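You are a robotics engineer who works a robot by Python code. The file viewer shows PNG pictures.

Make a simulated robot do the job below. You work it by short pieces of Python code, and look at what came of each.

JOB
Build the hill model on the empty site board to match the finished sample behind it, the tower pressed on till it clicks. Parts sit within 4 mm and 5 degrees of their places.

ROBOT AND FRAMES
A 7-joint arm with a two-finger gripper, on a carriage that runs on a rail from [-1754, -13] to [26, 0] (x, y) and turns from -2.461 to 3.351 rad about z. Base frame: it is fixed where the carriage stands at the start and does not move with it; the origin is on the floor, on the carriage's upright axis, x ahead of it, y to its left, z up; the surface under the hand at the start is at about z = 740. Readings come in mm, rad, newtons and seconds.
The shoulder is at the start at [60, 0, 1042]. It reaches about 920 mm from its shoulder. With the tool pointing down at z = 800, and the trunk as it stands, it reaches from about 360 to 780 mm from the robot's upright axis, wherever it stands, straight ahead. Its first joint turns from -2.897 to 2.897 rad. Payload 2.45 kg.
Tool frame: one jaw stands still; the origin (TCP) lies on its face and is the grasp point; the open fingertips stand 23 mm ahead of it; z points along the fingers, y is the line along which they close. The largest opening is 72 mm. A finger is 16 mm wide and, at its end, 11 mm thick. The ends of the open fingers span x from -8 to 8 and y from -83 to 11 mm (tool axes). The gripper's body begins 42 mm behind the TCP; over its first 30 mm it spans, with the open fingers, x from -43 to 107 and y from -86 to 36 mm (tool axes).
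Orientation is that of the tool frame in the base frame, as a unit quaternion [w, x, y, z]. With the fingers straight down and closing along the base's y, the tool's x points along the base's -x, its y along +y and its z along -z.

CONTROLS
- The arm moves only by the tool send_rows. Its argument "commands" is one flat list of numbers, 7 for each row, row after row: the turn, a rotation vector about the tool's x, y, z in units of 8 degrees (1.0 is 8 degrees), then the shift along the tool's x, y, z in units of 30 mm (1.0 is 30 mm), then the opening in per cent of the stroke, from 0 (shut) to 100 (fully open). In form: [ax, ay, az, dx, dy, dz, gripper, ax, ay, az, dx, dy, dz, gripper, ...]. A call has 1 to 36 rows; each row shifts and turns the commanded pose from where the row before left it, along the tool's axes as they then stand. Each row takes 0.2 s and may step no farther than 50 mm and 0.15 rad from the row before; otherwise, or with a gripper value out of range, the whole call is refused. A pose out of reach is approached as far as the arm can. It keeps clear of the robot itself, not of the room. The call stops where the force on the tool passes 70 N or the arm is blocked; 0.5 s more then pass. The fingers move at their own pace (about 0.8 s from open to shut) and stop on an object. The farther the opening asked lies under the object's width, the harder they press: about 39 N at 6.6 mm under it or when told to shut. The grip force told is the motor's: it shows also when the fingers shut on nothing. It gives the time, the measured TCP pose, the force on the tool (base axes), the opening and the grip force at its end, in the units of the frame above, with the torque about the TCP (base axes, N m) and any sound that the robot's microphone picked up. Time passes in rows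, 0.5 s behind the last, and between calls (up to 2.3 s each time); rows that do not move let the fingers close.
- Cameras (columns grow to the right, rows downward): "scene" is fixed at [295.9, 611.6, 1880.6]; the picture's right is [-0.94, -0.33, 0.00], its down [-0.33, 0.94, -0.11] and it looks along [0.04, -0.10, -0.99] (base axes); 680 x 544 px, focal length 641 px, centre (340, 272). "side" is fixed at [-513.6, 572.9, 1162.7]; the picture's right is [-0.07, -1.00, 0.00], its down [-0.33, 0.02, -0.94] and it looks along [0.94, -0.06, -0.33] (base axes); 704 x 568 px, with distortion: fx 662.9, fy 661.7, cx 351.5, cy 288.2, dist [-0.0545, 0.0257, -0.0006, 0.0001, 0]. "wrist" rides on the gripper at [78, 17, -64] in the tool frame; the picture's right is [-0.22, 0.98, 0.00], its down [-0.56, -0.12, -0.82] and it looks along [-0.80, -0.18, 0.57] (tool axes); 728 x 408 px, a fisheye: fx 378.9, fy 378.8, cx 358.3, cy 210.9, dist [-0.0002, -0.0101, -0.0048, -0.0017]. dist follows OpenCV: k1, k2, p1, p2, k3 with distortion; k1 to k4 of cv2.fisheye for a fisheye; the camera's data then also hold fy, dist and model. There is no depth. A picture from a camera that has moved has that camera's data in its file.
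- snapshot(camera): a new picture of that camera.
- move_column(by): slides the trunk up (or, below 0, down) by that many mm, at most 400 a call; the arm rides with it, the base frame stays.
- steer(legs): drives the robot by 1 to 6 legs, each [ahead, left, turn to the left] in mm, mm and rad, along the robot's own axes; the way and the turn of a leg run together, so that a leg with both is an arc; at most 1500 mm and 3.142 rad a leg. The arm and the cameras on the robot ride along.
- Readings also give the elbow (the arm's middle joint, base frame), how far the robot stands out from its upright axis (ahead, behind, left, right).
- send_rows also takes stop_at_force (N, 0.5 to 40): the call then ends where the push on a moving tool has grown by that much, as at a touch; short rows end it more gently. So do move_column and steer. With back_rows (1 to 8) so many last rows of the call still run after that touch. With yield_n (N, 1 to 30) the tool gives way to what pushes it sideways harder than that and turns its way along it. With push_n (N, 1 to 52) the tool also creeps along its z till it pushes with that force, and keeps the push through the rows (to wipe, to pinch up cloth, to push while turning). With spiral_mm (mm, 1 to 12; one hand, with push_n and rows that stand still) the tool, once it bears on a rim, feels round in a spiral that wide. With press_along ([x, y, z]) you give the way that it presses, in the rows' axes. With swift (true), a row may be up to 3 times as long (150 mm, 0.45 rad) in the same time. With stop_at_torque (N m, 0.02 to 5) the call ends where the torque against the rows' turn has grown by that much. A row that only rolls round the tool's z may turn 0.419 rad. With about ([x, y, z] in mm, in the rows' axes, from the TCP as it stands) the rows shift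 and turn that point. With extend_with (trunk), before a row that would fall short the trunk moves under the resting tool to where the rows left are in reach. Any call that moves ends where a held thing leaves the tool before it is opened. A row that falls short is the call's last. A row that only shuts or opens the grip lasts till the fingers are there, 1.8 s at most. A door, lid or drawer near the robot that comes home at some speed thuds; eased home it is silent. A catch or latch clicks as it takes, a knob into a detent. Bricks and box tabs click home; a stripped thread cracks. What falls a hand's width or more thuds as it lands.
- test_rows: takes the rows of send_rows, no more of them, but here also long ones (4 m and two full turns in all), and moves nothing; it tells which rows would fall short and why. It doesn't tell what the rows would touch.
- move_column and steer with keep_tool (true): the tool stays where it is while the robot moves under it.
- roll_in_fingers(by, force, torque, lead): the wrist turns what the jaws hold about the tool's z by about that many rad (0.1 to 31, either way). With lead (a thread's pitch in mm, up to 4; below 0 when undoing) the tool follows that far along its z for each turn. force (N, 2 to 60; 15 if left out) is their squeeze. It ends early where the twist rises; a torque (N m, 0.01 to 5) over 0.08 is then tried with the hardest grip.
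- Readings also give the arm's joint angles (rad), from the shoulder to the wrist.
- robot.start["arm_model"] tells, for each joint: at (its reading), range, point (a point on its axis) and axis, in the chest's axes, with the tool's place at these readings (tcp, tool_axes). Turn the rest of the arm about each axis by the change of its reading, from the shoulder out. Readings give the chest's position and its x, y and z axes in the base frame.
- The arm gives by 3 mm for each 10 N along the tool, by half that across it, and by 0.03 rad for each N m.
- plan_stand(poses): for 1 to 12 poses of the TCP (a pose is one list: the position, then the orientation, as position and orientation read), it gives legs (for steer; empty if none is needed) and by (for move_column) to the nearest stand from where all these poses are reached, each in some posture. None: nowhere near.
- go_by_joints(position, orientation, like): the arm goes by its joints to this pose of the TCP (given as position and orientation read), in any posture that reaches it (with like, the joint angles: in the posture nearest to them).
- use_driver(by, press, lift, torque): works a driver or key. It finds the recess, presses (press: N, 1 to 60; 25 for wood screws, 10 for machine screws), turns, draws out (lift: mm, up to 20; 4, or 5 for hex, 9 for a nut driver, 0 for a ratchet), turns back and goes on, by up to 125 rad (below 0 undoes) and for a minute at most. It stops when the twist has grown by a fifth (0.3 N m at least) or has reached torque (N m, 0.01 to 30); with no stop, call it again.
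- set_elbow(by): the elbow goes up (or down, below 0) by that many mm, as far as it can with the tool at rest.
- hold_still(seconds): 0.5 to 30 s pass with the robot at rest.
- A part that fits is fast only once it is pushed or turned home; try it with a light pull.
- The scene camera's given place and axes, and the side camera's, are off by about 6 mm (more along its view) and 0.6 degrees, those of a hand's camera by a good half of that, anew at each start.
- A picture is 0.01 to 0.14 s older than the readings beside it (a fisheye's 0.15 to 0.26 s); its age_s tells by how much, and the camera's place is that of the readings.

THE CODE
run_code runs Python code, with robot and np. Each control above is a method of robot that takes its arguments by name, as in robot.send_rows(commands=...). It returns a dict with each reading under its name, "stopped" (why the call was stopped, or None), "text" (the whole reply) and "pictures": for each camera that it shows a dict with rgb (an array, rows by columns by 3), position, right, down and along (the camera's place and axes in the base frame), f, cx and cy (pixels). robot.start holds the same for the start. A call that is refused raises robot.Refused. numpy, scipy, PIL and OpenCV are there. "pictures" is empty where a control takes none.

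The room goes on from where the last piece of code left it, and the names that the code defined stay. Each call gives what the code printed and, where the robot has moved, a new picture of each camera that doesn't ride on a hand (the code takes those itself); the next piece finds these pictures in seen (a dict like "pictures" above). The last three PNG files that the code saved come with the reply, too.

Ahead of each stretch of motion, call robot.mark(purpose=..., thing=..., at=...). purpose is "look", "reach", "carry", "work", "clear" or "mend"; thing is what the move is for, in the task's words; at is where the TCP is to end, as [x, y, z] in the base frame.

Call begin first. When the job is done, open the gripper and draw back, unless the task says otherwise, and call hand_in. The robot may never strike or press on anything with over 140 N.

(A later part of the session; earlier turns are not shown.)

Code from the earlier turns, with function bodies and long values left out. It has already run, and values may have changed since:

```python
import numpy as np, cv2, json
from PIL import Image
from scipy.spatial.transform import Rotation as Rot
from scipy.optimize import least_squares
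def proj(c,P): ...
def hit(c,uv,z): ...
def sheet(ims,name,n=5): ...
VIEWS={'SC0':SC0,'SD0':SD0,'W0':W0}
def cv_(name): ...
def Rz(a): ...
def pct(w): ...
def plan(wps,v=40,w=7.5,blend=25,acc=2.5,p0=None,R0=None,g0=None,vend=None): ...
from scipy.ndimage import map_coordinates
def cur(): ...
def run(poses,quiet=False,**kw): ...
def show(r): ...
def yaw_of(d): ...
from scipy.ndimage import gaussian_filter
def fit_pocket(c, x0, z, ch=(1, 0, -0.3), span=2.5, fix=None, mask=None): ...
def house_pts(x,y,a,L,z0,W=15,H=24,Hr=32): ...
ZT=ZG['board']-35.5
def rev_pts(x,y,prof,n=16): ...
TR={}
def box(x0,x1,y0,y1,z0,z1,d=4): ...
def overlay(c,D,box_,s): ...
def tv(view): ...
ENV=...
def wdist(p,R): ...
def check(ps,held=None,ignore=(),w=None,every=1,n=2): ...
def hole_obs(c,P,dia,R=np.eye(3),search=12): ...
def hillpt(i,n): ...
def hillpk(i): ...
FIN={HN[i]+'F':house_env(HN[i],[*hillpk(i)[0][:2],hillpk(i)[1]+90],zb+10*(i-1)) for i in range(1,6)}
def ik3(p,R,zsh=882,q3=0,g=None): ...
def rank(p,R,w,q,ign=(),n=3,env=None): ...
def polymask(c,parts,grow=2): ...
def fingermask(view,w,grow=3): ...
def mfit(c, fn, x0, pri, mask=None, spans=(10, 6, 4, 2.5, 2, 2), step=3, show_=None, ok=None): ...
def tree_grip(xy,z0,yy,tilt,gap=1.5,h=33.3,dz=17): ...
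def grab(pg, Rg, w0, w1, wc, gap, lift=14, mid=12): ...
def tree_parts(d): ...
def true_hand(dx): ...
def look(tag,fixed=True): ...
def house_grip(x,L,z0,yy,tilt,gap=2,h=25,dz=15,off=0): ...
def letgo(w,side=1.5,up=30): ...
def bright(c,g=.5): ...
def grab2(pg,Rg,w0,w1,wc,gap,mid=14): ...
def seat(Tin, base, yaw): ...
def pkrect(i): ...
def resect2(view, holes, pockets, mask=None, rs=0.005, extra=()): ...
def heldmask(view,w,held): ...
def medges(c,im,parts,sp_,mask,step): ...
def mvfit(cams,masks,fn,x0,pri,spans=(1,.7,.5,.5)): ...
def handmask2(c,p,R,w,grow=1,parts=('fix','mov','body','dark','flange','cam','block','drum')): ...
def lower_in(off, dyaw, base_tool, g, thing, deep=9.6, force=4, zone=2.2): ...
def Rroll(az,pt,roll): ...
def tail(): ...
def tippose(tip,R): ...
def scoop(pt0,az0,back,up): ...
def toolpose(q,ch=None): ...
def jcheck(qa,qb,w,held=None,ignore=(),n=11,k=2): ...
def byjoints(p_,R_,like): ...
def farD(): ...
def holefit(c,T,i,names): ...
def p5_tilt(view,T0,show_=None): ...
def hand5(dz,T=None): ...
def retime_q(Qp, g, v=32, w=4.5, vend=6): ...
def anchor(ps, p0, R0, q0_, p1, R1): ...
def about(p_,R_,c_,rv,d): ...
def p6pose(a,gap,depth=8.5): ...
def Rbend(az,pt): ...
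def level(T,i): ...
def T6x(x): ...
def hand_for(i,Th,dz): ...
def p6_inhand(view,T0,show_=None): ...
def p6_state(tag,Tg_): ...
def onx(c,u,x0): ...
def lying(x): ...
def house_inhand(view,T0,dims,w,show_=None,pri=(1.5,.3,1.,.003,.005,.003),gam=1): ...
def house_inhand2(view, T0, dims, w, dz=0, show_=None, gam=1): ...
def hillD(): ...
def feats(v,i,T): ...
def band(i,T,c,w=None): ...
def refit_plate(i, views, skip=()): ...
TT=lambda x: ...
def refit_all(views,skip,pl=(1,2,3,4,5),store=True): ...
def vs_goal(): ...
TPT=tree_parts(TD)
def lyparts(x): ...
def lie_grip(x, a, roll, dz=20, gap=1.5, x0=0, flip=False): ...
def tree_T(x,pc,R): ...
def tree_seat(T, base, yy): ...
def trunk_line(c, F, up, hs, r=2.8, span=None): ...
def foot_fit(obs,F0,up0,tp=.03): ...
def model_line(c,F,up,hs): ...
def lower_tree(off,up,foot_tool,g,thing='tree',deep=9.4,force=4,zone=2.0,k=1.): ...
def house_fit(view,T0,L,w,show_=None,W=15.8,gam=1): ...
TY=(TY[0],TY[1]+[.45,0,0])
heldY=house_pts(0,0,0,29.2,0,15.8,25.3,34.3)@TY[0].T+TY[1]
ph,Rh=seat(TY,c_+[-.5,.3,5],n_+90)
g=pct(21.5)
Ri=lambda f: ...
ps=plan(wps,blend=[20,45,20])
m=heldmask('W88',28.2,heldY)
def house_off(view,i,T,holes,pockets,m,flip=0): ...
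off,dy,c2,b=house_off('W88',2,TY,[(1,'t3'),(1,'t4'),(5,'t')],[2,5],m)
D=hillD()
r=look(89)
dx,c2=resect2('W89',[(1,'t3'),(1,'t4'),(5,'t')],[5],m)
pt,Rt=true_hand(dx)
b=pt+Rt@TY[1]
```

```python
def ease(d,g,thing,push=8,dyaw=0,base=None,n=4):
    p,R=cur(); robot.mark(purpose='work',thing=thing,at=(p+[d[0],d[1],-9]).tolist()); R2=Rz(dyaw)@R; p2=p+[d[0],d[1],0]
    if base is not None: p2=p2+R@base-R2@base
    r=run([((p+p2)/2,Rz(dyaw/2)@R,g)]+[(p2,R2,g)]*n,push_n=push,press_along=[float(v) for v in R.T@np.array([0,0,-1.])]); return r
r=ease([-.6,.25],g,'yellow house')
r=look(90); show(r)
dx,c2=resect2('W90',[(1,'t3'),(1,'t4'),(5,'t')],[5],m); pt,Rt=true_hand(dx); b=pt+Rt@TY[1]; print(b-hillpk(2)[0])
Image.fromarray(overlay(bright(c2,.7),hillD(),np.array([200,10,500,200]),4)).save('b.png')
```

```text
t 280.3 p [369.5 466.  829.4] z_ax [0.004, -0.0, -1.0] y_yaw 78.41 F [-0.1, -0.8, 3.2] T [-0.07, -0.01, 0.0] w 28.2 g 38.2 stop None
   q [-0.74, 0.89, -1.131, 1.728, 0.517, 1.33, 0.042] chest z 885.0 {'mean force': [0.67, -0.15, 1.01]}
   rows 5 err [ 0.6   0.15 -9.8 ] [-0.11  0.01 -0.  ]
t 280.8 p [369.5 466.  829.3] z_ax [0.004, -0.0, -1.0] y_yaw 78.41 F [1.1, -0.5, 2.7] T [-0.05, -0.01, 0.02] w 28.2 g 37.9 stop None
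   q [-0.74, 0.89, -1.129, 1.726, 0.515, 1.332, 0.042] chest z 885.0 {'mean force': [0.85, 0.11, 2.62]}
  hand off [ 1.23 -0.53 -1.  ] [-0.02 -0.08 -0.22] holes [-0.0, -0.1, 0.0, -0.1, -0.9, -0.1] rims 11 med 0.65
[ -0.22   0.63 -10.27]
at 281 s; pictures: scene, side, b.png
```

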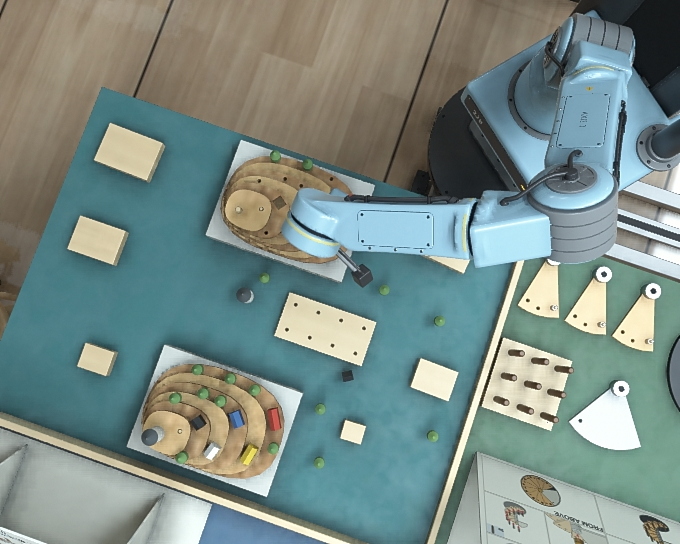

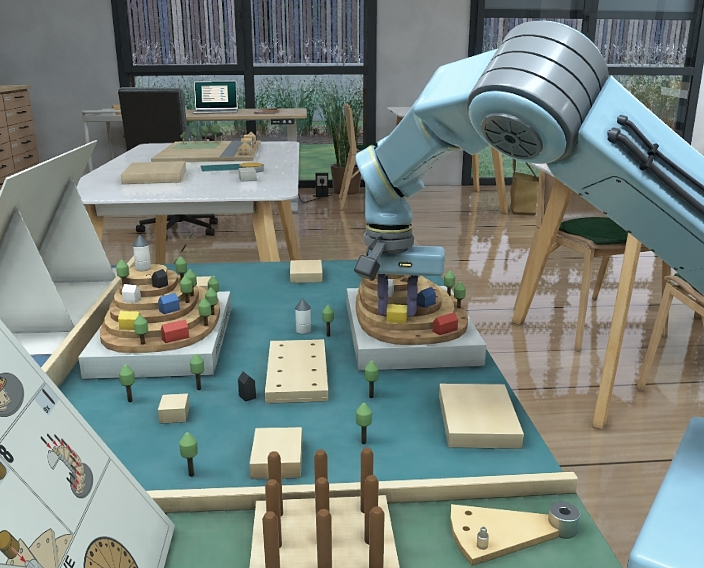

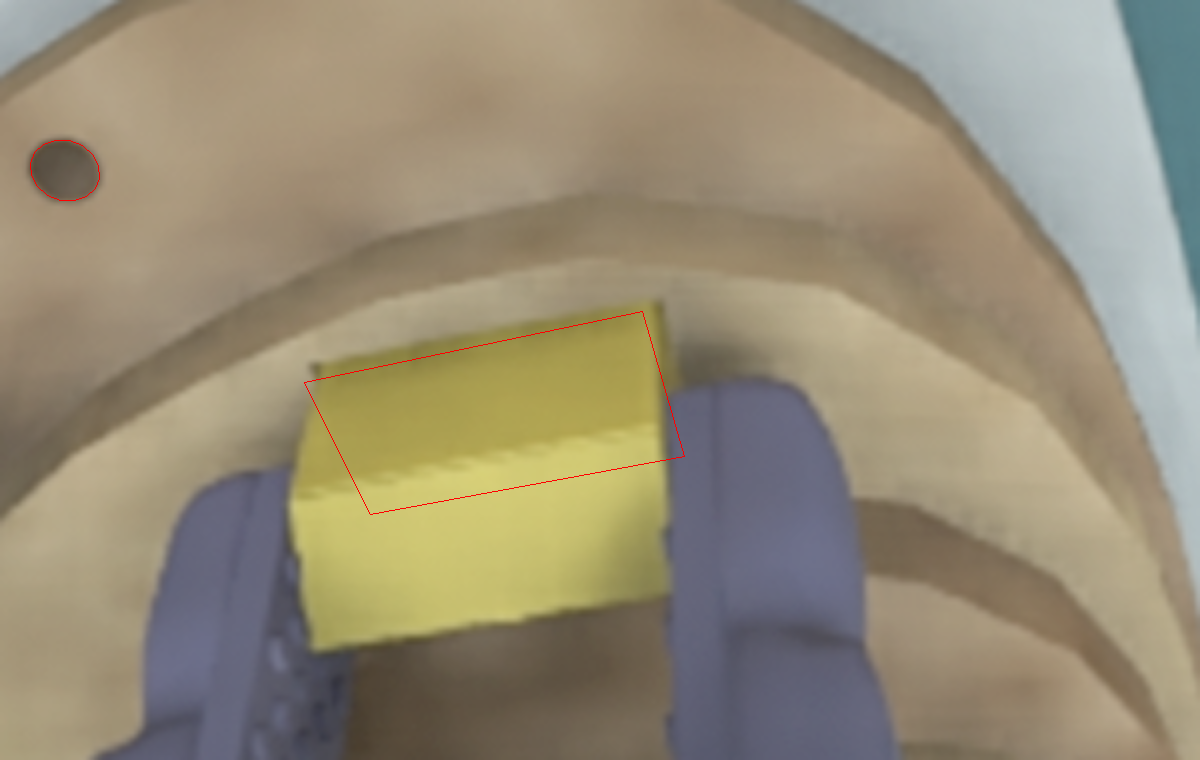

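```python
def Tn(tilt):
    p_,R_=tree_grip([0,0],0,180,tilt,gap=.3); return (R_.T,-p_@R_)
E2=dict(ENV); E2['yellowF']=FIN['yellowF']
for key,h in(('p1t4',(1,'t4')),('p1t3',(1,'t3')),('p3t2',(3,'t2')),('p3t1',(3,'t1')),('p4t',(4,'t')),('blackF',None),('p5t',(5,'t'))):
    if h:
        out=[]
        for yy in range(20,230,15):
            p_,R_=tree_seat(Tn(18 if key=='p4t' else 0),hillpt(*h)-[0,0,10],yy); k=rank(p_+R_[:,1]*2,R_,24,None,('h%d'%h[0],),1,E2)[0]; out.append('%d:%.0f%s'%(yy,k[0],k[2][:4]))
        print(key,hillpt(*h).round(),' '.join(out))
    E2[key]=FIN[key]
for k in 'ABCDEF':
    out=[]
    for yy in range(20,230,15):
        p_,R_=tree_grip(TR[k],ZT,yy,18 if k=='D' else 0,gap=3); qq,e=ik3(p_,R_,884,-.9); kk=rank(p_,R_,26,qq,('t'+k,'table'),1)[0]; out.append('%d:%.0f%s%s'%(yy,kk[0],kk[2][:4],'!' if wdist(p_,R_)>729 else ''))
    print(k,' '.join(out))
```

```text
p1t4 [332. 427. 785.] 20:5yell 35:4yell 50:5yell 65:7redF 80:4redF 95:2redF 110:2redF 125:2redF 140:2redF 155:6redF 170:7h2 185:1yell 200:2yell 215:2yell
p1t3 [393. 349. 785.] 20:7h2 35:7h2 50:7h2 65:7h2 80:7h2 95:7h2 110:7h2 125:7h2 140:7h2 155:7p1t2 170:8h2 185:7h2 200:7h2 215:7h2
p3t2 [467. 380. 805.] 20:7h4 35:7h4 50:5h5 65:4h5 80:6h5 95:5h5 110:5h5 125:6h5 140:7h4 155:7p1t1 170:7h4 185:7h4 200:7h4 215:6h5
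p3t1 [437. 382. 806.] 20:-1p3t2 35:3p3t2 50:7h4 65:5p1t2 80:5p1t2 95:5p1t2 110:4blue 125:3blue 140:1p3t2 155:-4p3t2 170:-3p3t2 185:-4p3t2 200:-3p3t2 215:3p3t2
p4t [505. 401. 816.] 20:5h5 35:5h5 50:3h6 65:1h6 80:1h6 95:2h6 110:0h6 125:0h6 140:2h6 155:6h5 170:7h5 185:9h5 200:8h5 215:4h6
p5t [461. 481. 826.] 20:7h6 35:7h6 50:7h6 65:7h6 80:7h6 95:7h6 110:7h6 125:7h6 140:7h6 155:7h6 170:7h6 185:7h6 200:7h6 215:7h6
A 20:44rack 35:40rack 50:38rack 65:36rack 80:36rack 95:37rack 110:36rack 125:37rack 140:39rack 155:42rack 170:45site 185:45b1 200:43rack 215:38rack
B 20:45b1 35:45b1 50:45b1 65:45b1 80:45b1 95:45b1 110:44dowe 125:44dowe 140:45b1 155:45b1 170:45b1 185:45b1 200:45b1 215:45b1
C 20:23divi 35:24divi 50:21post 65:1post 80:-12post 95:-8post 110:16post 125:31divi 140:28divi 155:27divi 170:27divi 185:27divi 200:26divi 215:27divi
D 20:31b6! 35:26b6! 50:23b6! 65:22b6! 80:22b6! 95:21b6! 110:22b6! 125:26b6! 140:30b6! 155:21sp1t! 170:9sp1t! 185:2sp1t! 200:-3sp1t! 215:-0sp1t!
E 20:13samp 35:14samp! 50:16samp! 65:20samp! 80:25samp! 95:26samp! 110:20samp! 125:15samp 140:11samp 155:9samp 170:9samp 185:10samp 200:9samp 215:10samp
F 20:11towe 35:7towe 50:7towe 65:7towe 80:6towe 95:-2h6 110:0h6 125:-1h6 140:-0h6 155:12h5 170:12whit 185:7whit 200:10towe 215:4towe
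at 281 s; pictures: none, as the robot has not moved
```

```python
ENV['yellowF']=FIN['yellowF']
def slerp(R,Rg): return lambda f:Rot.from_rotvec(f*Rot.from_matrix(Rg@R.T).as_rotvec()).as_matrix()@R
def tree_see(view,xy,w,show_=None,gam=1,dzs=1.2):
    c=bright(cv_(view),gam); x=mfit(c,lambda x:[P+[x[0],x[1],ZT+x[2]] for P in TPT2],np.array([*xy[:2],0]),np.array([3,3,dzs]),fingermask(view,w),spans=(10,6,4,2,2),show_=show_); return x
TPT2=[rev_pts(0,0,[(2.1,0),(2.8,.8),(2.8,24)],24),rev_pts(0,0,[(3.5,23.6),(9.03,27.1),(9.03,40.9),(2.25,51)],32)]
pg,Rg=tree_grip(TR['A'],ZT,66,0,gap=2.5)
p,R=cur(); rel,p1=letgo(35); Ri=slerp(R,Rg)
wps=[(p1+[-2,0,32],R,pct(35),20),(np.array([290,495,860.]),Ri(.7),pct(26),36),(pg+[3,0,52],Rg,pct(26),30),(pg+[0,0,20],Rg,pct(26),18)]
ps=plan(wps,p0=p1,R0=R,g0=pct(35),blend=[14,30,18]); check(rel+ps,n=2,ignore=('yellowF',))
robot.mark(purpose='clear',thing='yellow house',at=p1.tolist()); r=run(rel,quiet=True)
robot.mark(purpose='reach',thing='tree',at=pg.tolist()); r=run(ps)
look(91); xw=tree_see('W91',TR['A'],26,'b.png'); print(xw[:2]-TR['A'][:2])
```

```text
0 [370. 466. 829.] d 536 [-0.74  0.89 -1.13  1.73  0.51  1.33  0.04  0.  ] [(4.7, 'fix', 'h3'), (8.5, 'mov', 'h3')]
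1 [370. 467. 829.] d 537 [-0.74  0.89 -1.13  1.72  0.51  1.33  0.04  0.  ] [(4.9, 'fix', 'h3'), (9.2, 'mov', 'h3')]
2 [369. 467. 840.] d 540 [-0.75  0.87 -1.14  1.72  0.49  1.35  0.05  0.  ] [(12.7, 'fix', 'h3'), (15.1, 'mov', 'h3')]
3 [366. 468. 856.] d 543 [-0.76  0.85 -1.16  1.7   0.45  1.39  0.07  0.  ] [(28.5, 'mov', 'blueF'), (29.3, 'fix', 'h3')]
4 [348. 475. 861.] d 539 [-0.82  0.85 -1.18  1.72  0.45  1.4   0.12  0.  ] [(36.6, 'mov', 'redF'), (42.5, 'fix', 'h2')]
5 [316. 486. 860.] d 532 [-0.9   0.86 -1.22  1.74  0.46  1.41  0.22  0.  ] []
6 [286. 497. 857.] d 527 [-0.98  0.87 -1.24  1.77  0.49  1.41  0.31  0.  ] []
7 [262. 506. 847.] d 522 [-1.04  0.9  -1.26  1.78  0.52  1.41  0.37  0.  ] [(34.2, 'fix', 'tA'), (34.9, 'mov', 'tA')]
8 [251. 510. 835.] d 518 [-1.06  0.92 -1.25  1.8   0.56  1.4   0.39  0.  ] [(21.7, 'fix', 'tA'), (23.3, 'mov', 'tA')]
9 [248. 510. 819.] d 514 [-1.06  0.94 -1.24  1.82  0.6   1.37  0.39  0.  ] [(9.2, 'fix', 'tA'), (13.5, 'mov', 'tA')]
10 [248. 510. 810.] d 512 [-1.06  0.96 -1.23  1.82  0.62  1.36  0.39  0.  ] [(4.6, 'fix', 'tA'), (8.1, 'mov', 'tA')]
t 283.8 p [247.6 510.8 810.2] z_ax [-0.0, -0.002, -1.0] y_yaw 65.99 F [0.0, -0.1, -0.6] T [0.01, -0.01, 0.0] w 26.8 g 0.0 stop None
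   q [-1.054, 0.963, -1.227, 1.82, 0.625, 1.358, 0.384] chest z 884.9 {}
   rows 9 err [ 0.1   0.57 -0.15] [-0.11  0.02 -0.01]
  fit [243.56 499.42   0.61] n 80 med res 0.23 px
[ 0.23 -1.45]
at 284 s; pictures: scene, side, b.png
```

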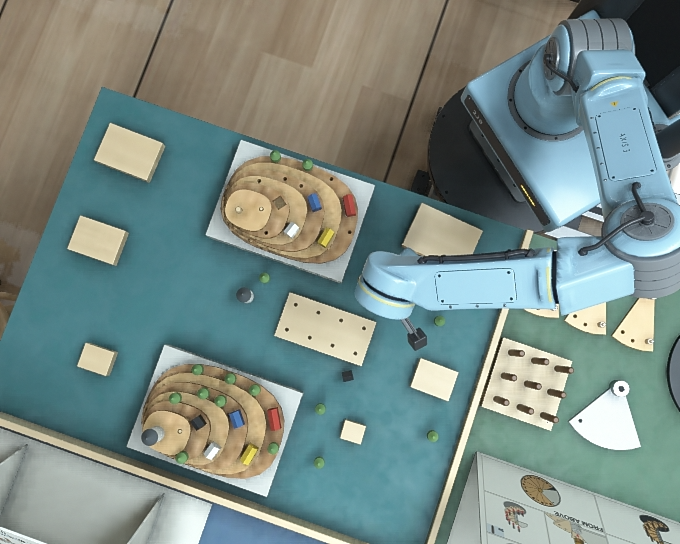

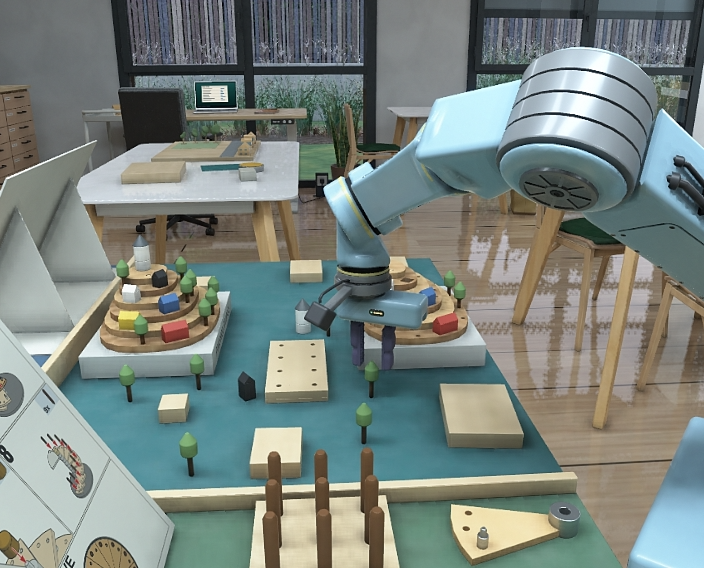

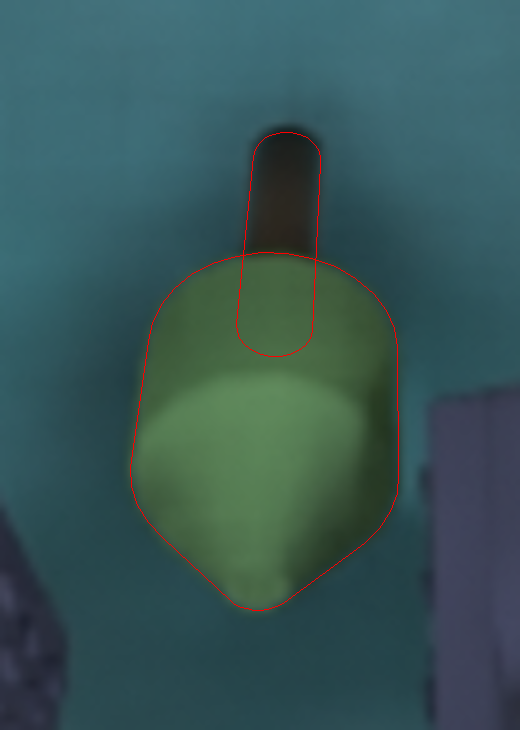

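```python
def tree_fit(view,T0,w=16.2,show_=None,gam=1):
    c=bright(tv(view),gam)
    def TT(x): Q=Rot.from_rotvec([x[3],x[4],0]).as_matrix(); m=T0[0]@[0,0,33]+T0[1]; return Q@T0[0],Q@(T0[1]-m)+m+x[:3]
    fm=polymask(c,[box(-8,8,1,14,-42,23,8),box(-8,8,-w-13,-w,-42,23,8)],3)
    x=mfit(c,lambda x:[P@TT(x)[0].T+TT(x)[1] for P in TPT2],np.zeros(5),np.array([1.5,.6,.8,.01,.012]),fm,spans=(4,3,2,2),show_=show_); T=TT(x); print('  foot in tool',T[1],'was',T0[1]); return T
def pinch_tree(xw,yy,tilt,tag,w0=26.8):
    pg,Rg=tree_grip(xw,ZT+xw[2],yy,tilt,gap=1.6); ps,pc=grab(pg,Rg,w0,22.5,10.5,1.6,mid=10)
    robot.mark(purpose='reach',thing='tree',at=pc.tolist()); r=run(ps); r=look(tag); p,R=cur()
    T0=(R.T,(np.array([xw[0],xw[1],ZT+xw[2]])-p)@R); T0[1][1]=-7.5
    return tree_fit('W%s'%tag,T0,r['width'],'b.png')
TA=pinch_tree(xw,66,0,92)
```

```text
t 286.2 p [248.  507.6 790. ] z_ax [0.002, -0.0, -1.0] y_yaw 66.10 F [-0.2, 0.4, 0.5] T [-0.01, -0.01, 0.01] w 16.2 g 34.5 stop None
   q [-1.047, 0.986, -1.204, 1.847, 0.677, 1.316, 0.367] chest z 884.9 {}
   rows 7 err [ 1.16  0.83 -0.96] [-0.02 -0.11  0.1 ]
  fit [ 0.54 -0.8   0.98 -0.    0.02] n 55 med res 0.18 px
  foot in tool [ 1.34 -8.23 51.  ] was [ 0.24 -7.5  50.03]
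at 287 s; pictures: scene, side, b.png
```

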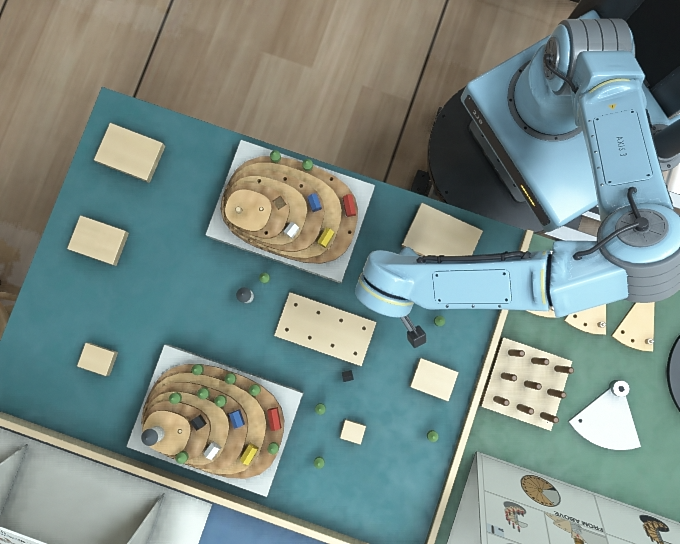

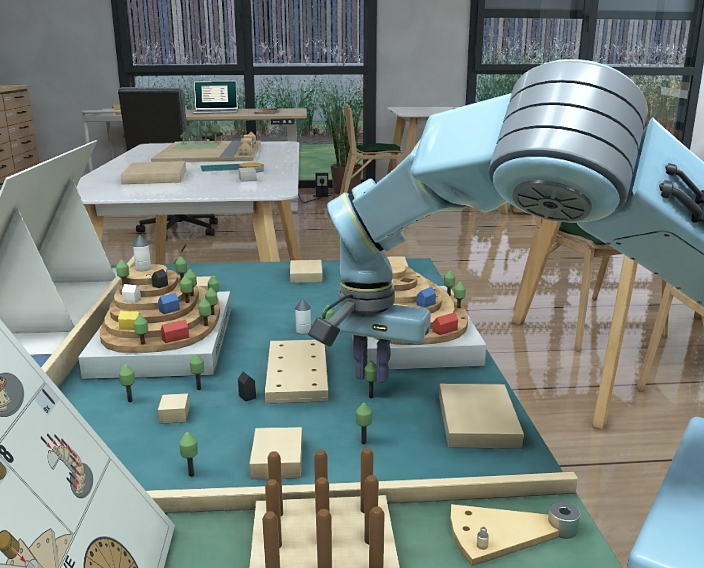

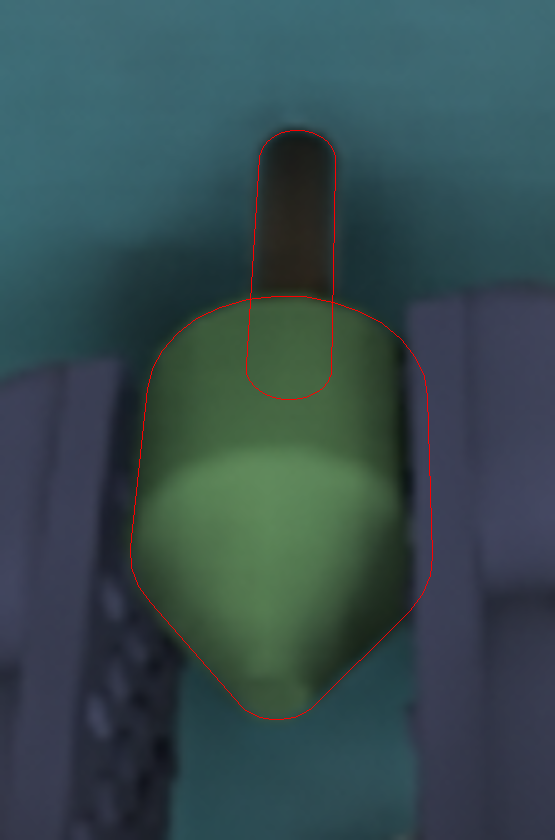

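```python
p,R=cur(); TA=(R.T,np.array([1.1,-8.15,50.7])); g=pct(10.5); heldT=np.vstack(TPT)@TA[0].T+TA[1]; ENV.pop('tA',None)
hole=hillpt(1,'t4'); ph,Rh=tree_seat(TA,hole+[-1.3,.6,5],64); Ri=slerp(R,Rh)
wps=[(p+[2,-2,40],R,g,22),(np.array([290,470,868.]),Ri(.5),g,34),(ph+[-4,3,26],Rh,g,30),(ph,Rh,g,13)]
ps=plan(wps,blend=[18,30,14]); check(ps,held=heldT,w=16.2,n=2)
robot.mark(purpose='carry',thing='tree',at=(ph-[0,0,15]).tolist()); r=run(ps)
look(93)
Image.fromarray(overlay(bright(cv_('W93'),.7),hillD(),np.array([0,0,728,408]),2)).save('b.png')
```

```text
0 [248. 506. 801.] d 507 [-1.06  0.96 -1.22  1.84  0.65  1.33  0.37  0.  ] [(10.7, 'held', 'table'), (38.4, 'fix', 'table')]
1 [250. 505. 822.] d 510 [-1.06  0.93 -1.24  1.83  0.59  1.36  0.38  0.  ] [(31.4, 'held', 'table')]
2 [260. 496. 840.] d 511 [-1.05  0.9  -1.26  1.83  0.55  1.39  0.38  0.  ] []
3 [281. 478. 859.] d 509 [-1.02  0.86 -1.28  1.83  0.5   1.4   0.34  0.  ] []
4 [303. 460. 867.] d 507 [-0.97  0.83 -1.29  1.84  0.48  1.4   0.31  0.  ] [(39.6, 'held', 'h1'), (44.0, 'held', 'site')]
5 [324. 444. 867.] d 505 [-0.92  0.82 -1.29  1.85  0.47  1.39  0.27  0.  ] [(30.9, 'held', 'h1'), (34.4, 'held', 'h2')]
6 [332. 438. 861.] d 502 [-0.9   0.83 -1.28  1.86  0.49  1.37  0.25  0.  ] [(24.4, 'held', 'h1'), (24.6, 'held', 'h2')]
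7 [334. 435. 849.] d 498 [-0.88  0.84 -1.26  1.88  0.52  1.35  0.23  0.  ] [(12.9, 'held', 'h1'), (17.4, 'fix', 'yellowF')]
8 [336. 435. 841.] d 496 [-0.87  0.85 -1.25  1.89  0.54  1.33  0.22  0.  ] [(4.9, 'held', 'h1'), (11.7, 'fix', 'yellowF')]
t 289.0 p [336.5 434.6 840.7] z_ax [-0.001, 0.002, -1.0] y_yaw 63.76 F [0.4, 0.4, 0.6] T [-0.03, 0.03, 0.01] w 16.2 g 39.0 stop None
   q [-0.859, 0.848, -1.236, 1.885, 0.541, 1.321, 0.229] chest z 883.9 {}
   rows 9 err [ 0.79  0.09 -0.45] [ 0.15  0.12 -0.24]
at 289 s; pictures: scene, side, b.png
```

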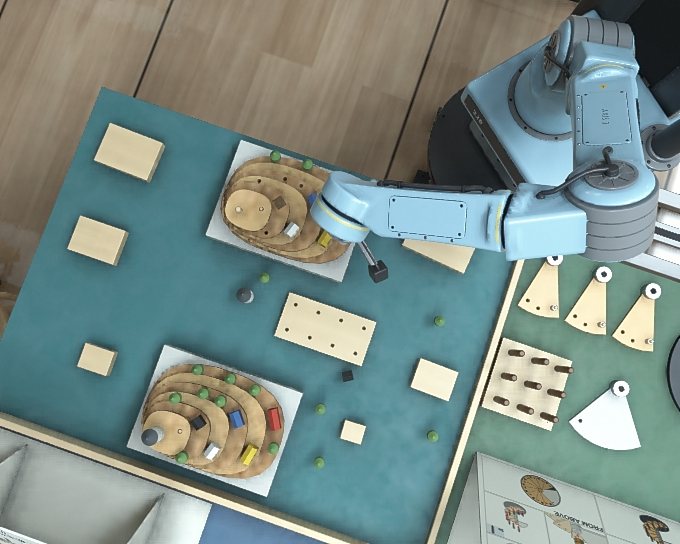

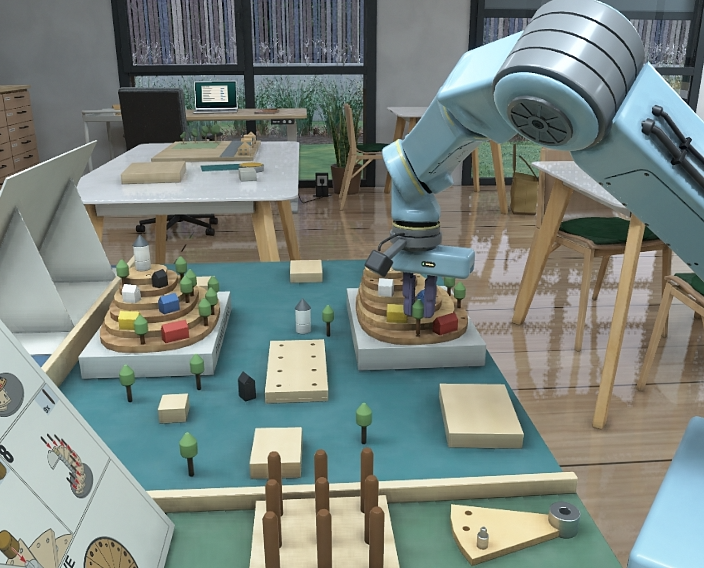

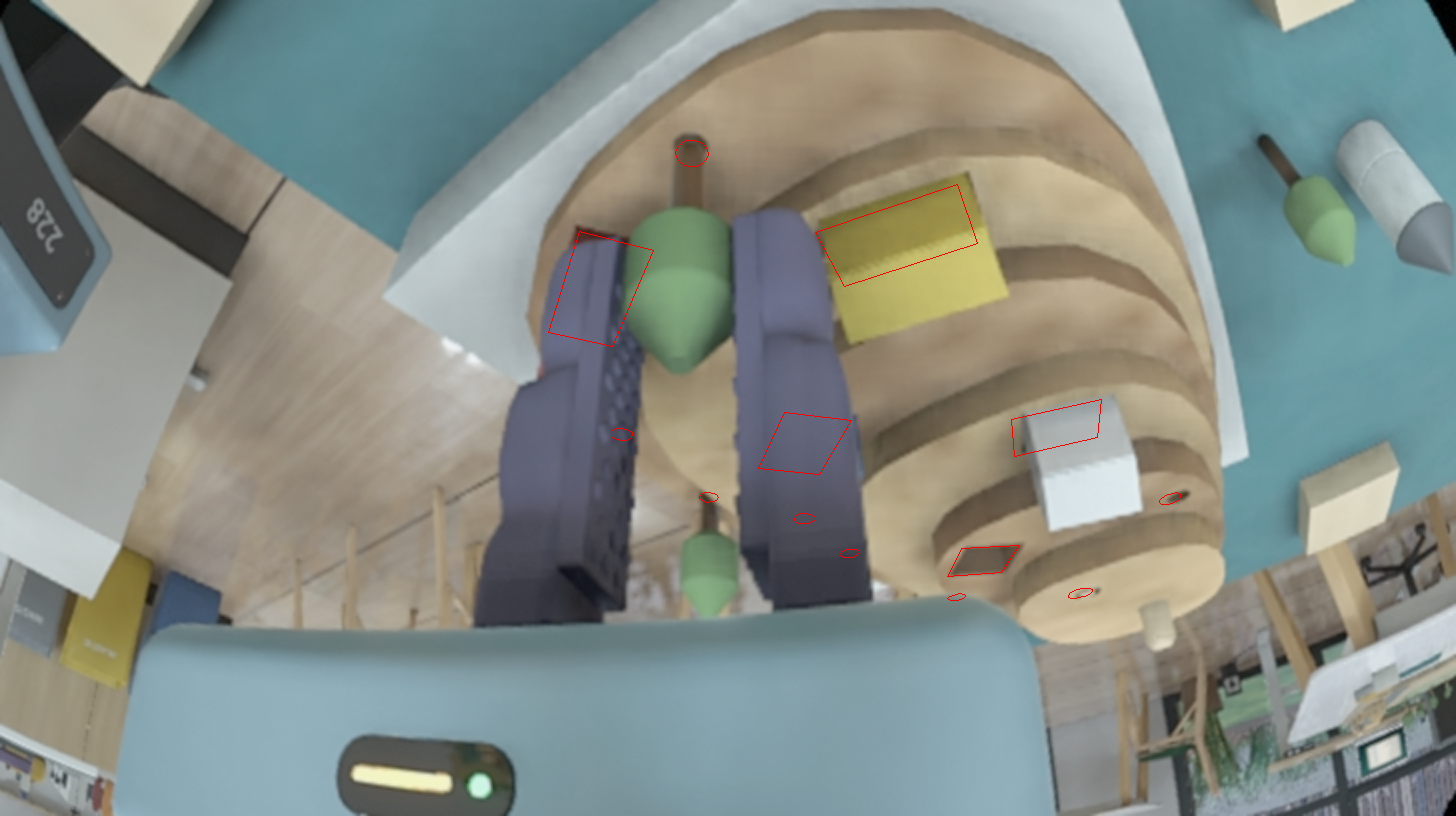

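```python
def hole_arc(c,P,mask,u0=None,dia=6.3,search=8):
    th=np.arange(36)*np.pi/18; uc=proj(c,P)[0]; E=proj(c,P+np.stack([np.cos(th),np.sin(th),0*th],1)*dia/2)-uc
    g=gaussian_filter(c['rgb'].astype(float)@np.array([.7,.3,0]),.5); S=lambda U,im=g,o=1:map_coordinates(im,[U[...,1],U[...,0]],order=o,mode='nearest')
    O=np.stack(np.meshgrid(np.arange(-search,search+.1,.5),np.arange(-search,search+.1,.5)),-1).reshape(-1,1,2)+(uc if u0 is None else u0)
    vis=S(O+E*1.05,mask,0)==0; sc=((S(O+E*1.2)-S(O+E*.85))*vis).sum(1); u=O[sc.argmax(),0]; k=np.linspace(.7,1.35,40)
    N=np.stack([np.roll(E,-1,0)[:,1]-np.roll(E,1,0)[:,1],-(np.roll(E,-1,0)[:,0]-np.roll(E,1,0)[:,0])],1); N/=np.linalg.norm(N,axis=1)[:,None]; en=(E*N).sum(1)
    for _ in range(3):
        d=np.gradient(S(u+E[:,None]*k[None,:,None]),axis=1); w=np.clip(d-.5*d.max(1,keepdims=True),0,None); kk=(w*k).sum(1)/np.maximum(w.sum(1),1e-9); ok=(S(u+E*1.0,mask,0)==0)&(d.max(1)>.4*d.max())
        s=least_squares(lambda x:np.append((N@x-(kk-1)*en)[ok],x*.05),np.zeros(2),loss='soft_l1',f_scale=.3); u=u+s.x
    print('   arc points',ok.sum(),'shift px',(u-uc).round(2)); return u
def foot_end(c,F,up):
    # lowest edge of the trunk in a side picture: how many mm it lies above the model's
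    g=gaussian_filter(c['rgb'].astype(float)@np.array([.3,.6,.1]),.3); v=np.array(c['position'])-F; v[2]=0; v/=np.linalg.norm(v); hs=np.arange(-3,3.01,.1)
    U=proj(c,F+v*2.2+up*hs[:,None]); pr=map_coordinates(g,[U[:,1],U[:,0]],order=3); d=-np.gradient(pr); w=np.clip(d-.5*d.max(),0,None); return (w*hs).sum()/w.sum()
def tree_off(tag,T,h,dz=None,side=True,SCref=None):
    hole=hillpt(*h); p,R=cur(); F0=p+R@T[1]; up0=(R@T[0])[:,2]; cw=bright(cv_('W%s'%tag),.8); cs=cv_('SD%s'%tag)
    m=polymask(tv('W%s'%tag),[P@T[0].T+T[1] for P in TPT2],0); uw=hole_arc(cw,hole,m); out={}
    for dz_ in(-1,0,1):
        Hh=hit(cw,uw,hole[2]-dz_)[0]; out[dz_]=F0-Hh; print('   if the hand is %+d higher: off'%dz_,(F0-Hh).round(2))
    ims=[]; duw=uw-proj(cw,hole)[0]; D={i:P@(R@T[0]).T+F0 for i,P in enumerate(TPT2)}; D['h']=rev_pts(*hit(cw,uw,hole[2])[0,:2],[(3.15,hole[2])]); u=uw.astype(int)
    ims.append(overlay(cw,D,np.array([u[0]-22,u[1]-16,u[0]+22,u[1]+28]),15)); ims.append(overlay(cw,{},np.array([u[0]-22,u[1]-16,u[0]+22,u[1]+28]),15))
    if side:
        D['h']=rev_pts(*hole[:2],[(3.15,hole[2])]); u=proj(cs,hole)[0].astype(int); bx=np.array([u[0]-11,u[1]-16,u[0]+11,u[1]+6]); ims+=[overlay(cs,D,bx,30),overlay(cs,{},bx,30)]
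        Ls=trunk_line(cs,F0,up0,np.arange(2,12,2.)); e=np.cross(F0-np.array(cs['position']),[0,0,1.]); e/=np.linalg.norm(e)
        lat=[((l[1]-proj(cs,F0+up0*l[0])[0])@l[2])/((proj(cs,F0+e)[0]-proj(cs,F0)[0])@l[2]) for l in Ls]; F1=F0+e*np.median(lat)
        print('   side: across',e.round(2),'foot - hole %.2f'%((F1-hole)@e),'(hand picture %.2f)'%(out[0]@e),'foot end higher by %.2f'%foot_end(cs,F1,up0))
    sheet(ims,'a.png',2); return out
o=tree_off(93,TA,(1,'t4'))
cs=cv_('SD91'); print(hole_obs(cs,hole,6.3,search=1.5)-proj(cs,hole)[0]); cs=cv_('SD86'); print(hole_obs(cs,hole,6.3,search=1.5)-proj(cs,hole)[0])
```

```text
arc points 25 shift px [-0.77 -3.41]
   if the hand is -1 higher: off [ 0.8  -0.6   3.88]
   if the hand is +0 higher: off [ 0.29 -0.14  4.88]
   if the hand is +1 higher: off [-0.21  0.31  5.88]
   side: across [-0.17 -0.99  0.  ] foot - hole -0.54 (hand picture 0.09) foot end higher by -2.61
[-0.14 -0.34]
[-0.13 -0.34]
at 289 s; pictures: a.png
```

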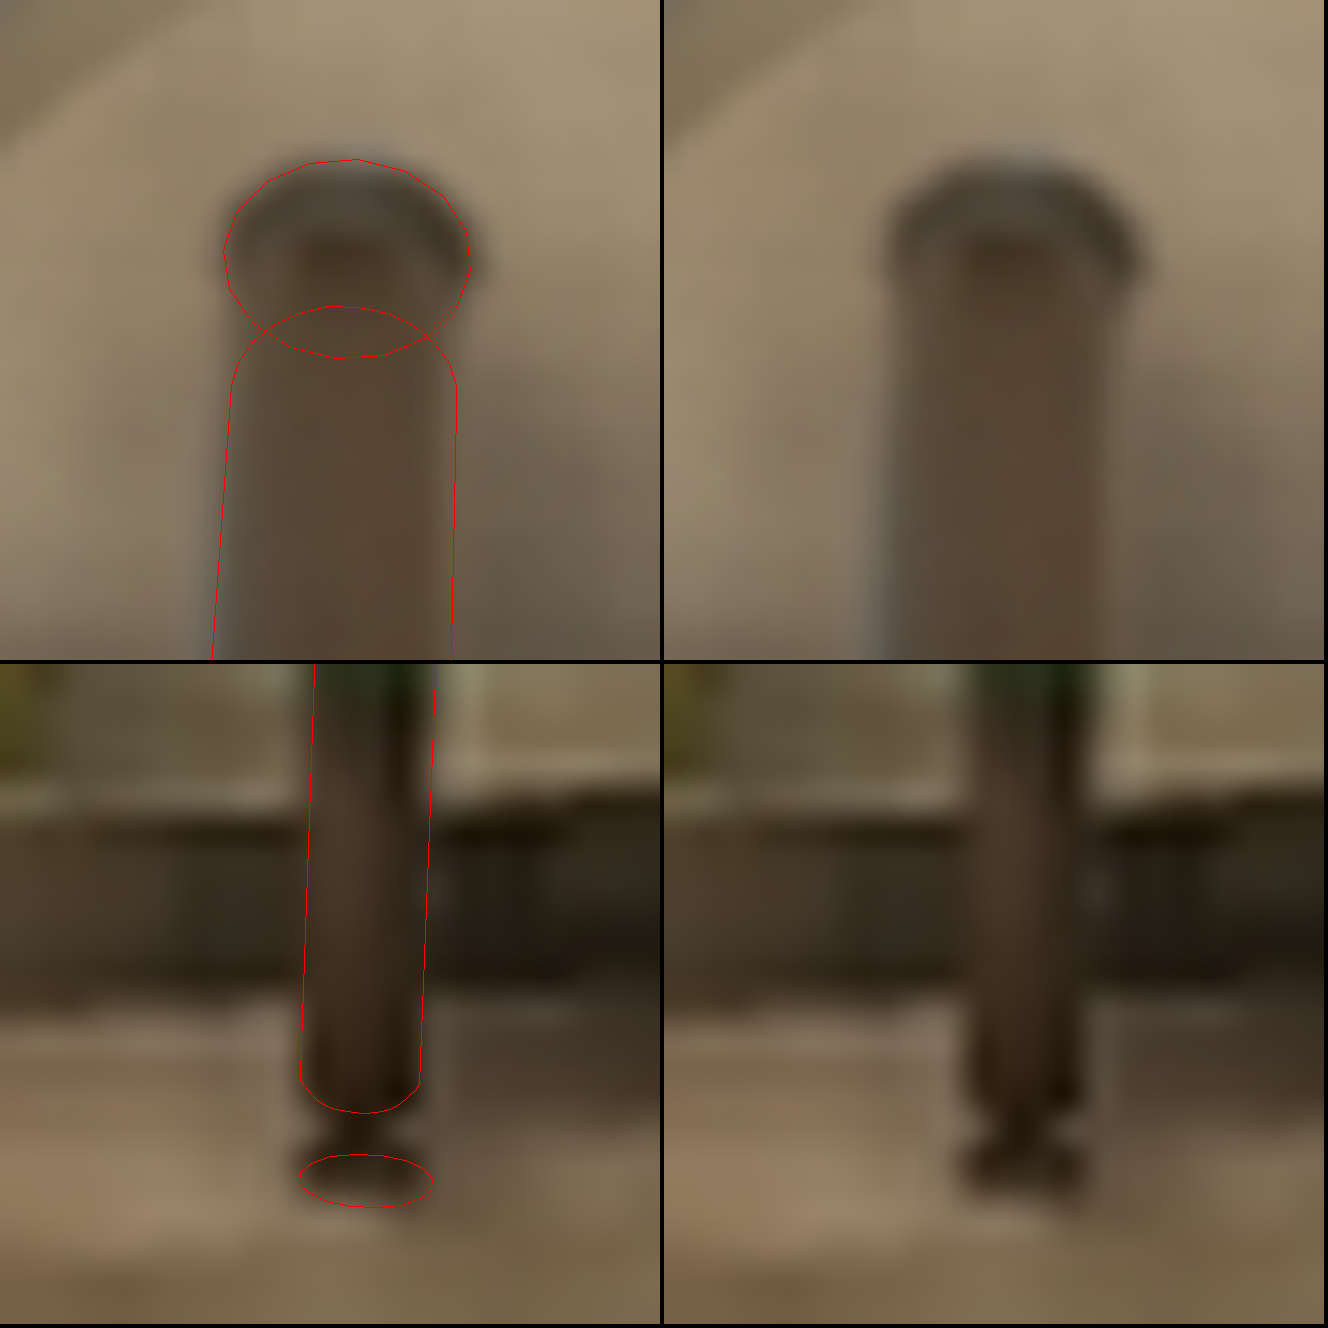

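```python
r=lower_tree([.25,0,4.6],np.array([0,0,1.]),TA[1],g,force=6)
r=look(94); show(r); p,R=cur(); print(p+R@TA[1]-hole)
cs=cv_('SD94'); u=proj(cs,hole)[0].astype(int); uw=proj(cv_('W94'),hole)[0].astype(int)
sheet([overlay(cs,{},np.array([u[0]-22,u[1]-34,u[0]+22,u[1]+10]),15),overlay(bright(cv_('W94'),.8),{},np.array([uw[0]-22,uw[1]-20,uw[0]+22,uw[1]+24]),15)],'a.png',2)
```

```text
t 291.0 p [335.  433.7 837.5] z_ax [-0.003, 0.003, -1.0] y_yaw 63.76 F [0.4, 0.4, -0.7] T [0.0, -0.03, 0.03] w 16.2 g 39.1 stop stopped in row 5: the force on the tool changed by as much as was asked; the commanded pose now lies on the row's line, as far along as the tool got
   q [-0.866, 0.86, -1.246, 1.888, 0.552, 1.33, 0.216] chest z 883.0 {'stopped in row 5': "the force on the tool changed by as much as was asked; the commanded pose now lies on the row's line, as far along as the tool got"}
   rows 8 err [-0.66 -0.83 10.47] [ 0.13  0.2  -0.18]
   short by 10.467546891966663
t 291.5 p [335.  433.7 837.5] z_ax [-0.003, 0.003, -1.0] y_yaw 63.76 F [0.5, 0.5, 0.2] T [0.0, -0.02, 0.0] w 16.2 g 38.6 stop None
   q [-0.866, 0.86, -1.246, 1.888, 0.552, 1.33, 0.216] chest z 883.1 {'mean force': [0.09, -0.13, 0.28]}
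[-2.24 -0.04  1.35]
at 292 s; pictures: scene, side, a.png
```

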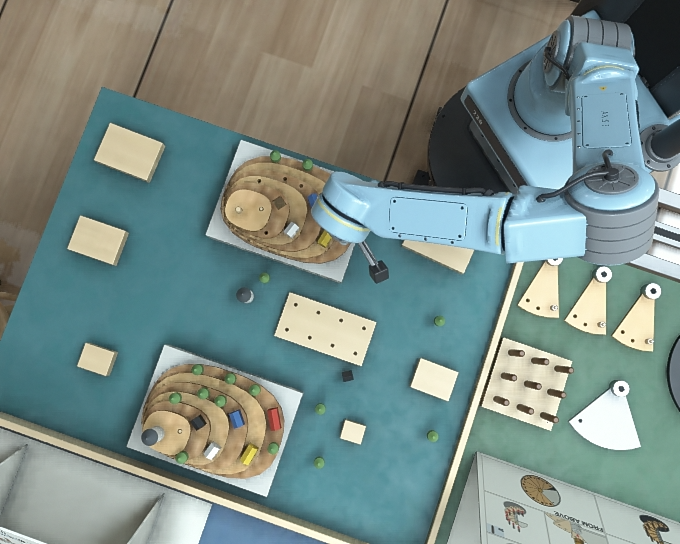

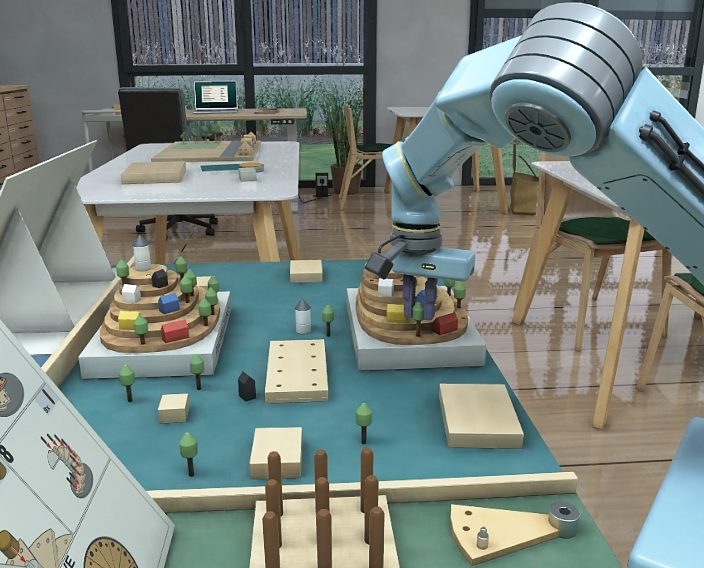

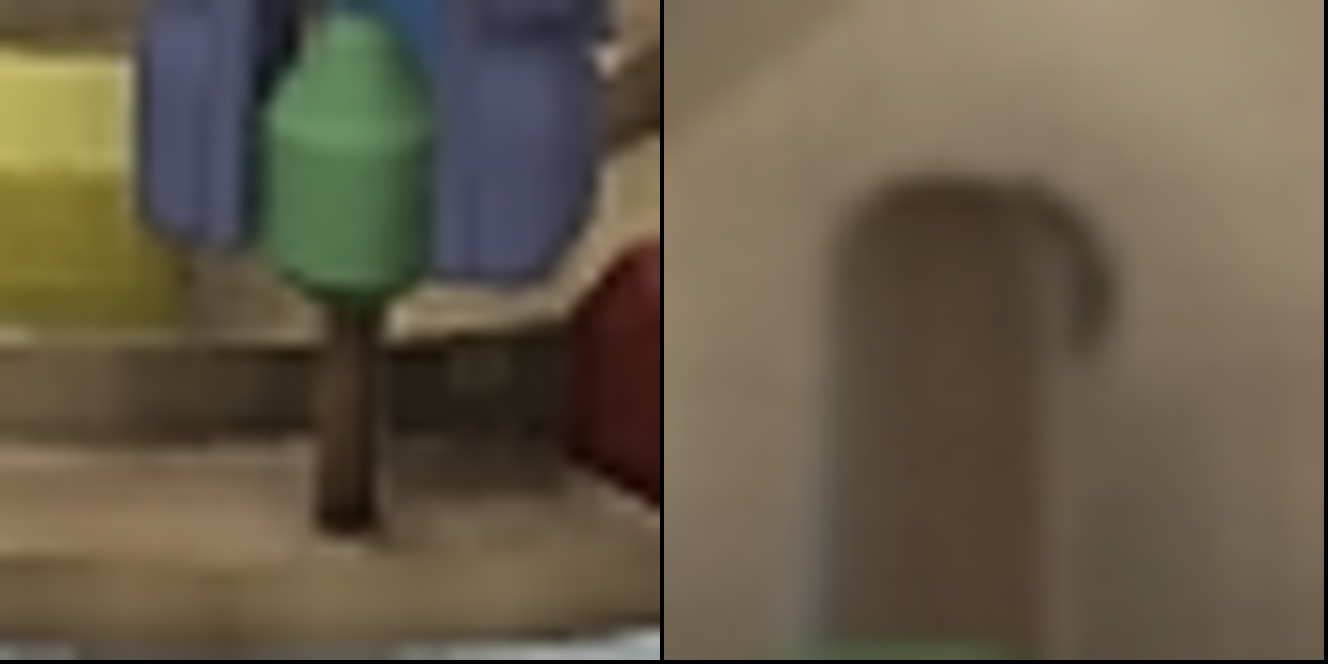

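```python
def rim_off(tag,T,h,z=0):
    hole=hillpt(*h); p,R=cur(); F0=p+R@T[1]; cw=bright(cv_('W%s'%tag),.8); m=polymask(tv('W%s'%tag),[P@T[0].T+T[1] for P in TPT2],1); uw=hole_arc(cw,hole+[0,0,F0[2]-hole[2]-z],m,search=9)
    Hh=hit(cw,uw,F0[2]-z)[0]; off=F0-Hh; print('   off',off.round(2),'in tool',(off@R).round(2))
    D={i:P@(R@T[0]).T+F0 for i,P in enumerate(TPT2)}; D['h']=rev_pts(*Hh[:2],[(3.15,Hh[2])]); u=uw.astype(int); bx=np.array([u[0]-22,u[1]-16,u[0]+22,u[1]+28])
    sheet([overlay(cw,D,bx,15),overlay(cw,{},bx,15)],'a.png',2); return off
off=rim_off(94,TA,(1,'t4'))
```

```text
arc points 16 shift px [-0.9  -4.16]
   off [-0.54 -1.02  0.  ] in tool [ 0.03 -1.15 -0.  ]
at 292 s; pictures: a.png
```

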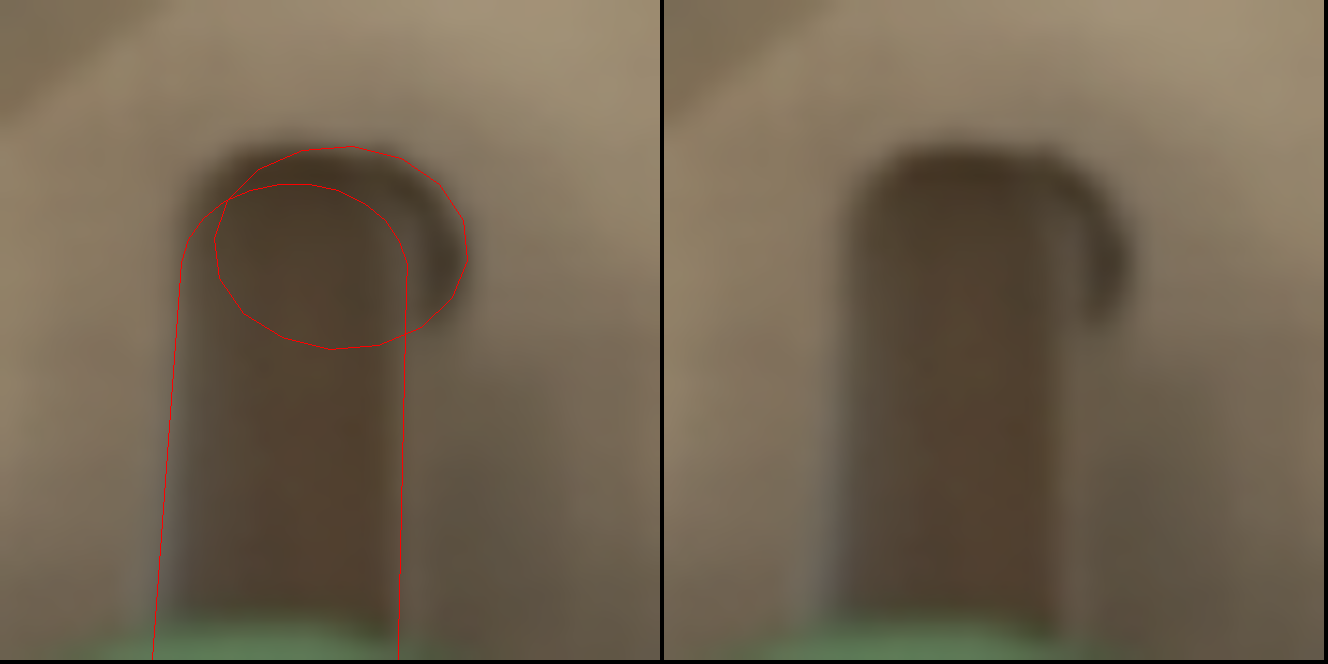

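```python
p,R=cur(); p0=p+[1.05,.8,0]
robot.mark(purpose='carry',thing='tree',at=(p0-[0,0,9.6]).tolist())
r=run([(p0+[0,0,z],R,g) for z in (.3,-.7,-2,-3.5,-5.5,-7.6,-9.6)],stop_at_force=6)
r=look(95); show(r); p,R=cur(); print(p+R@TA[1]-hole)
def close_up(tag,hole):
    cs=cv_('SD%s'%tag); u=proj(cs,hole)[0].astype(int); uw=proj(cv_('W%s'%tag),hole)[0].astype(int)
    sheet([overlay(cs,{},np.array([u[0]-22,u[1]-34,u[0]+22,u[1]+10]),15),overlay(bright(cv_('W%s'%tag),.8),{},np.array([uw[0]-22,uw[1]-20,uw[0]+22,uw[1]+24]),15)],'a.png',2)
close_up(95,hole)
```

```text
t 293.1 p [337.2 435.1 837.4] z_ax [-0.003, 0.003, -1.0] y_yaw 63.76 F [-0.2, -0.1, 0.3] T [0.0, 0.01, 0.05] w 16.2 g 39.3 stop stopped in row 6: the force on the tool changed by as much as was asked; the commanded pose now lies on the row's line, as far along as the tool got
   q [-0.864, 0.86, -1.244, 1.883, 0.55, 1.33, 0.22] chest z 883.0 {'stopped in row 6': "the force on the tool changed by as much as was asked; the commanded pose now lies on the row's line, as far along as the tool got"}
   rows 7 err [1.15 0.6  9.5 ] [0. 0. 0.]
t 293.7 p [337.2 435.2 837.4] z_ax [-0.003, 0.003, -1.0] y_yaw 63.76 F [-0.4, -0.4, -0.3] T [0.0, 0.02, 0.02] w 16.2 g 38.5 stop None
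   q [-0.864, 0.86, -1.244, 1.883, 0.55, 1.33, 0.22] chest z 883.1 {'mean force': [0.11, 0.28, 0.03]}
[-0.04  1.36  1.25]
at 294 s; pictures: scene, side, a.png
```

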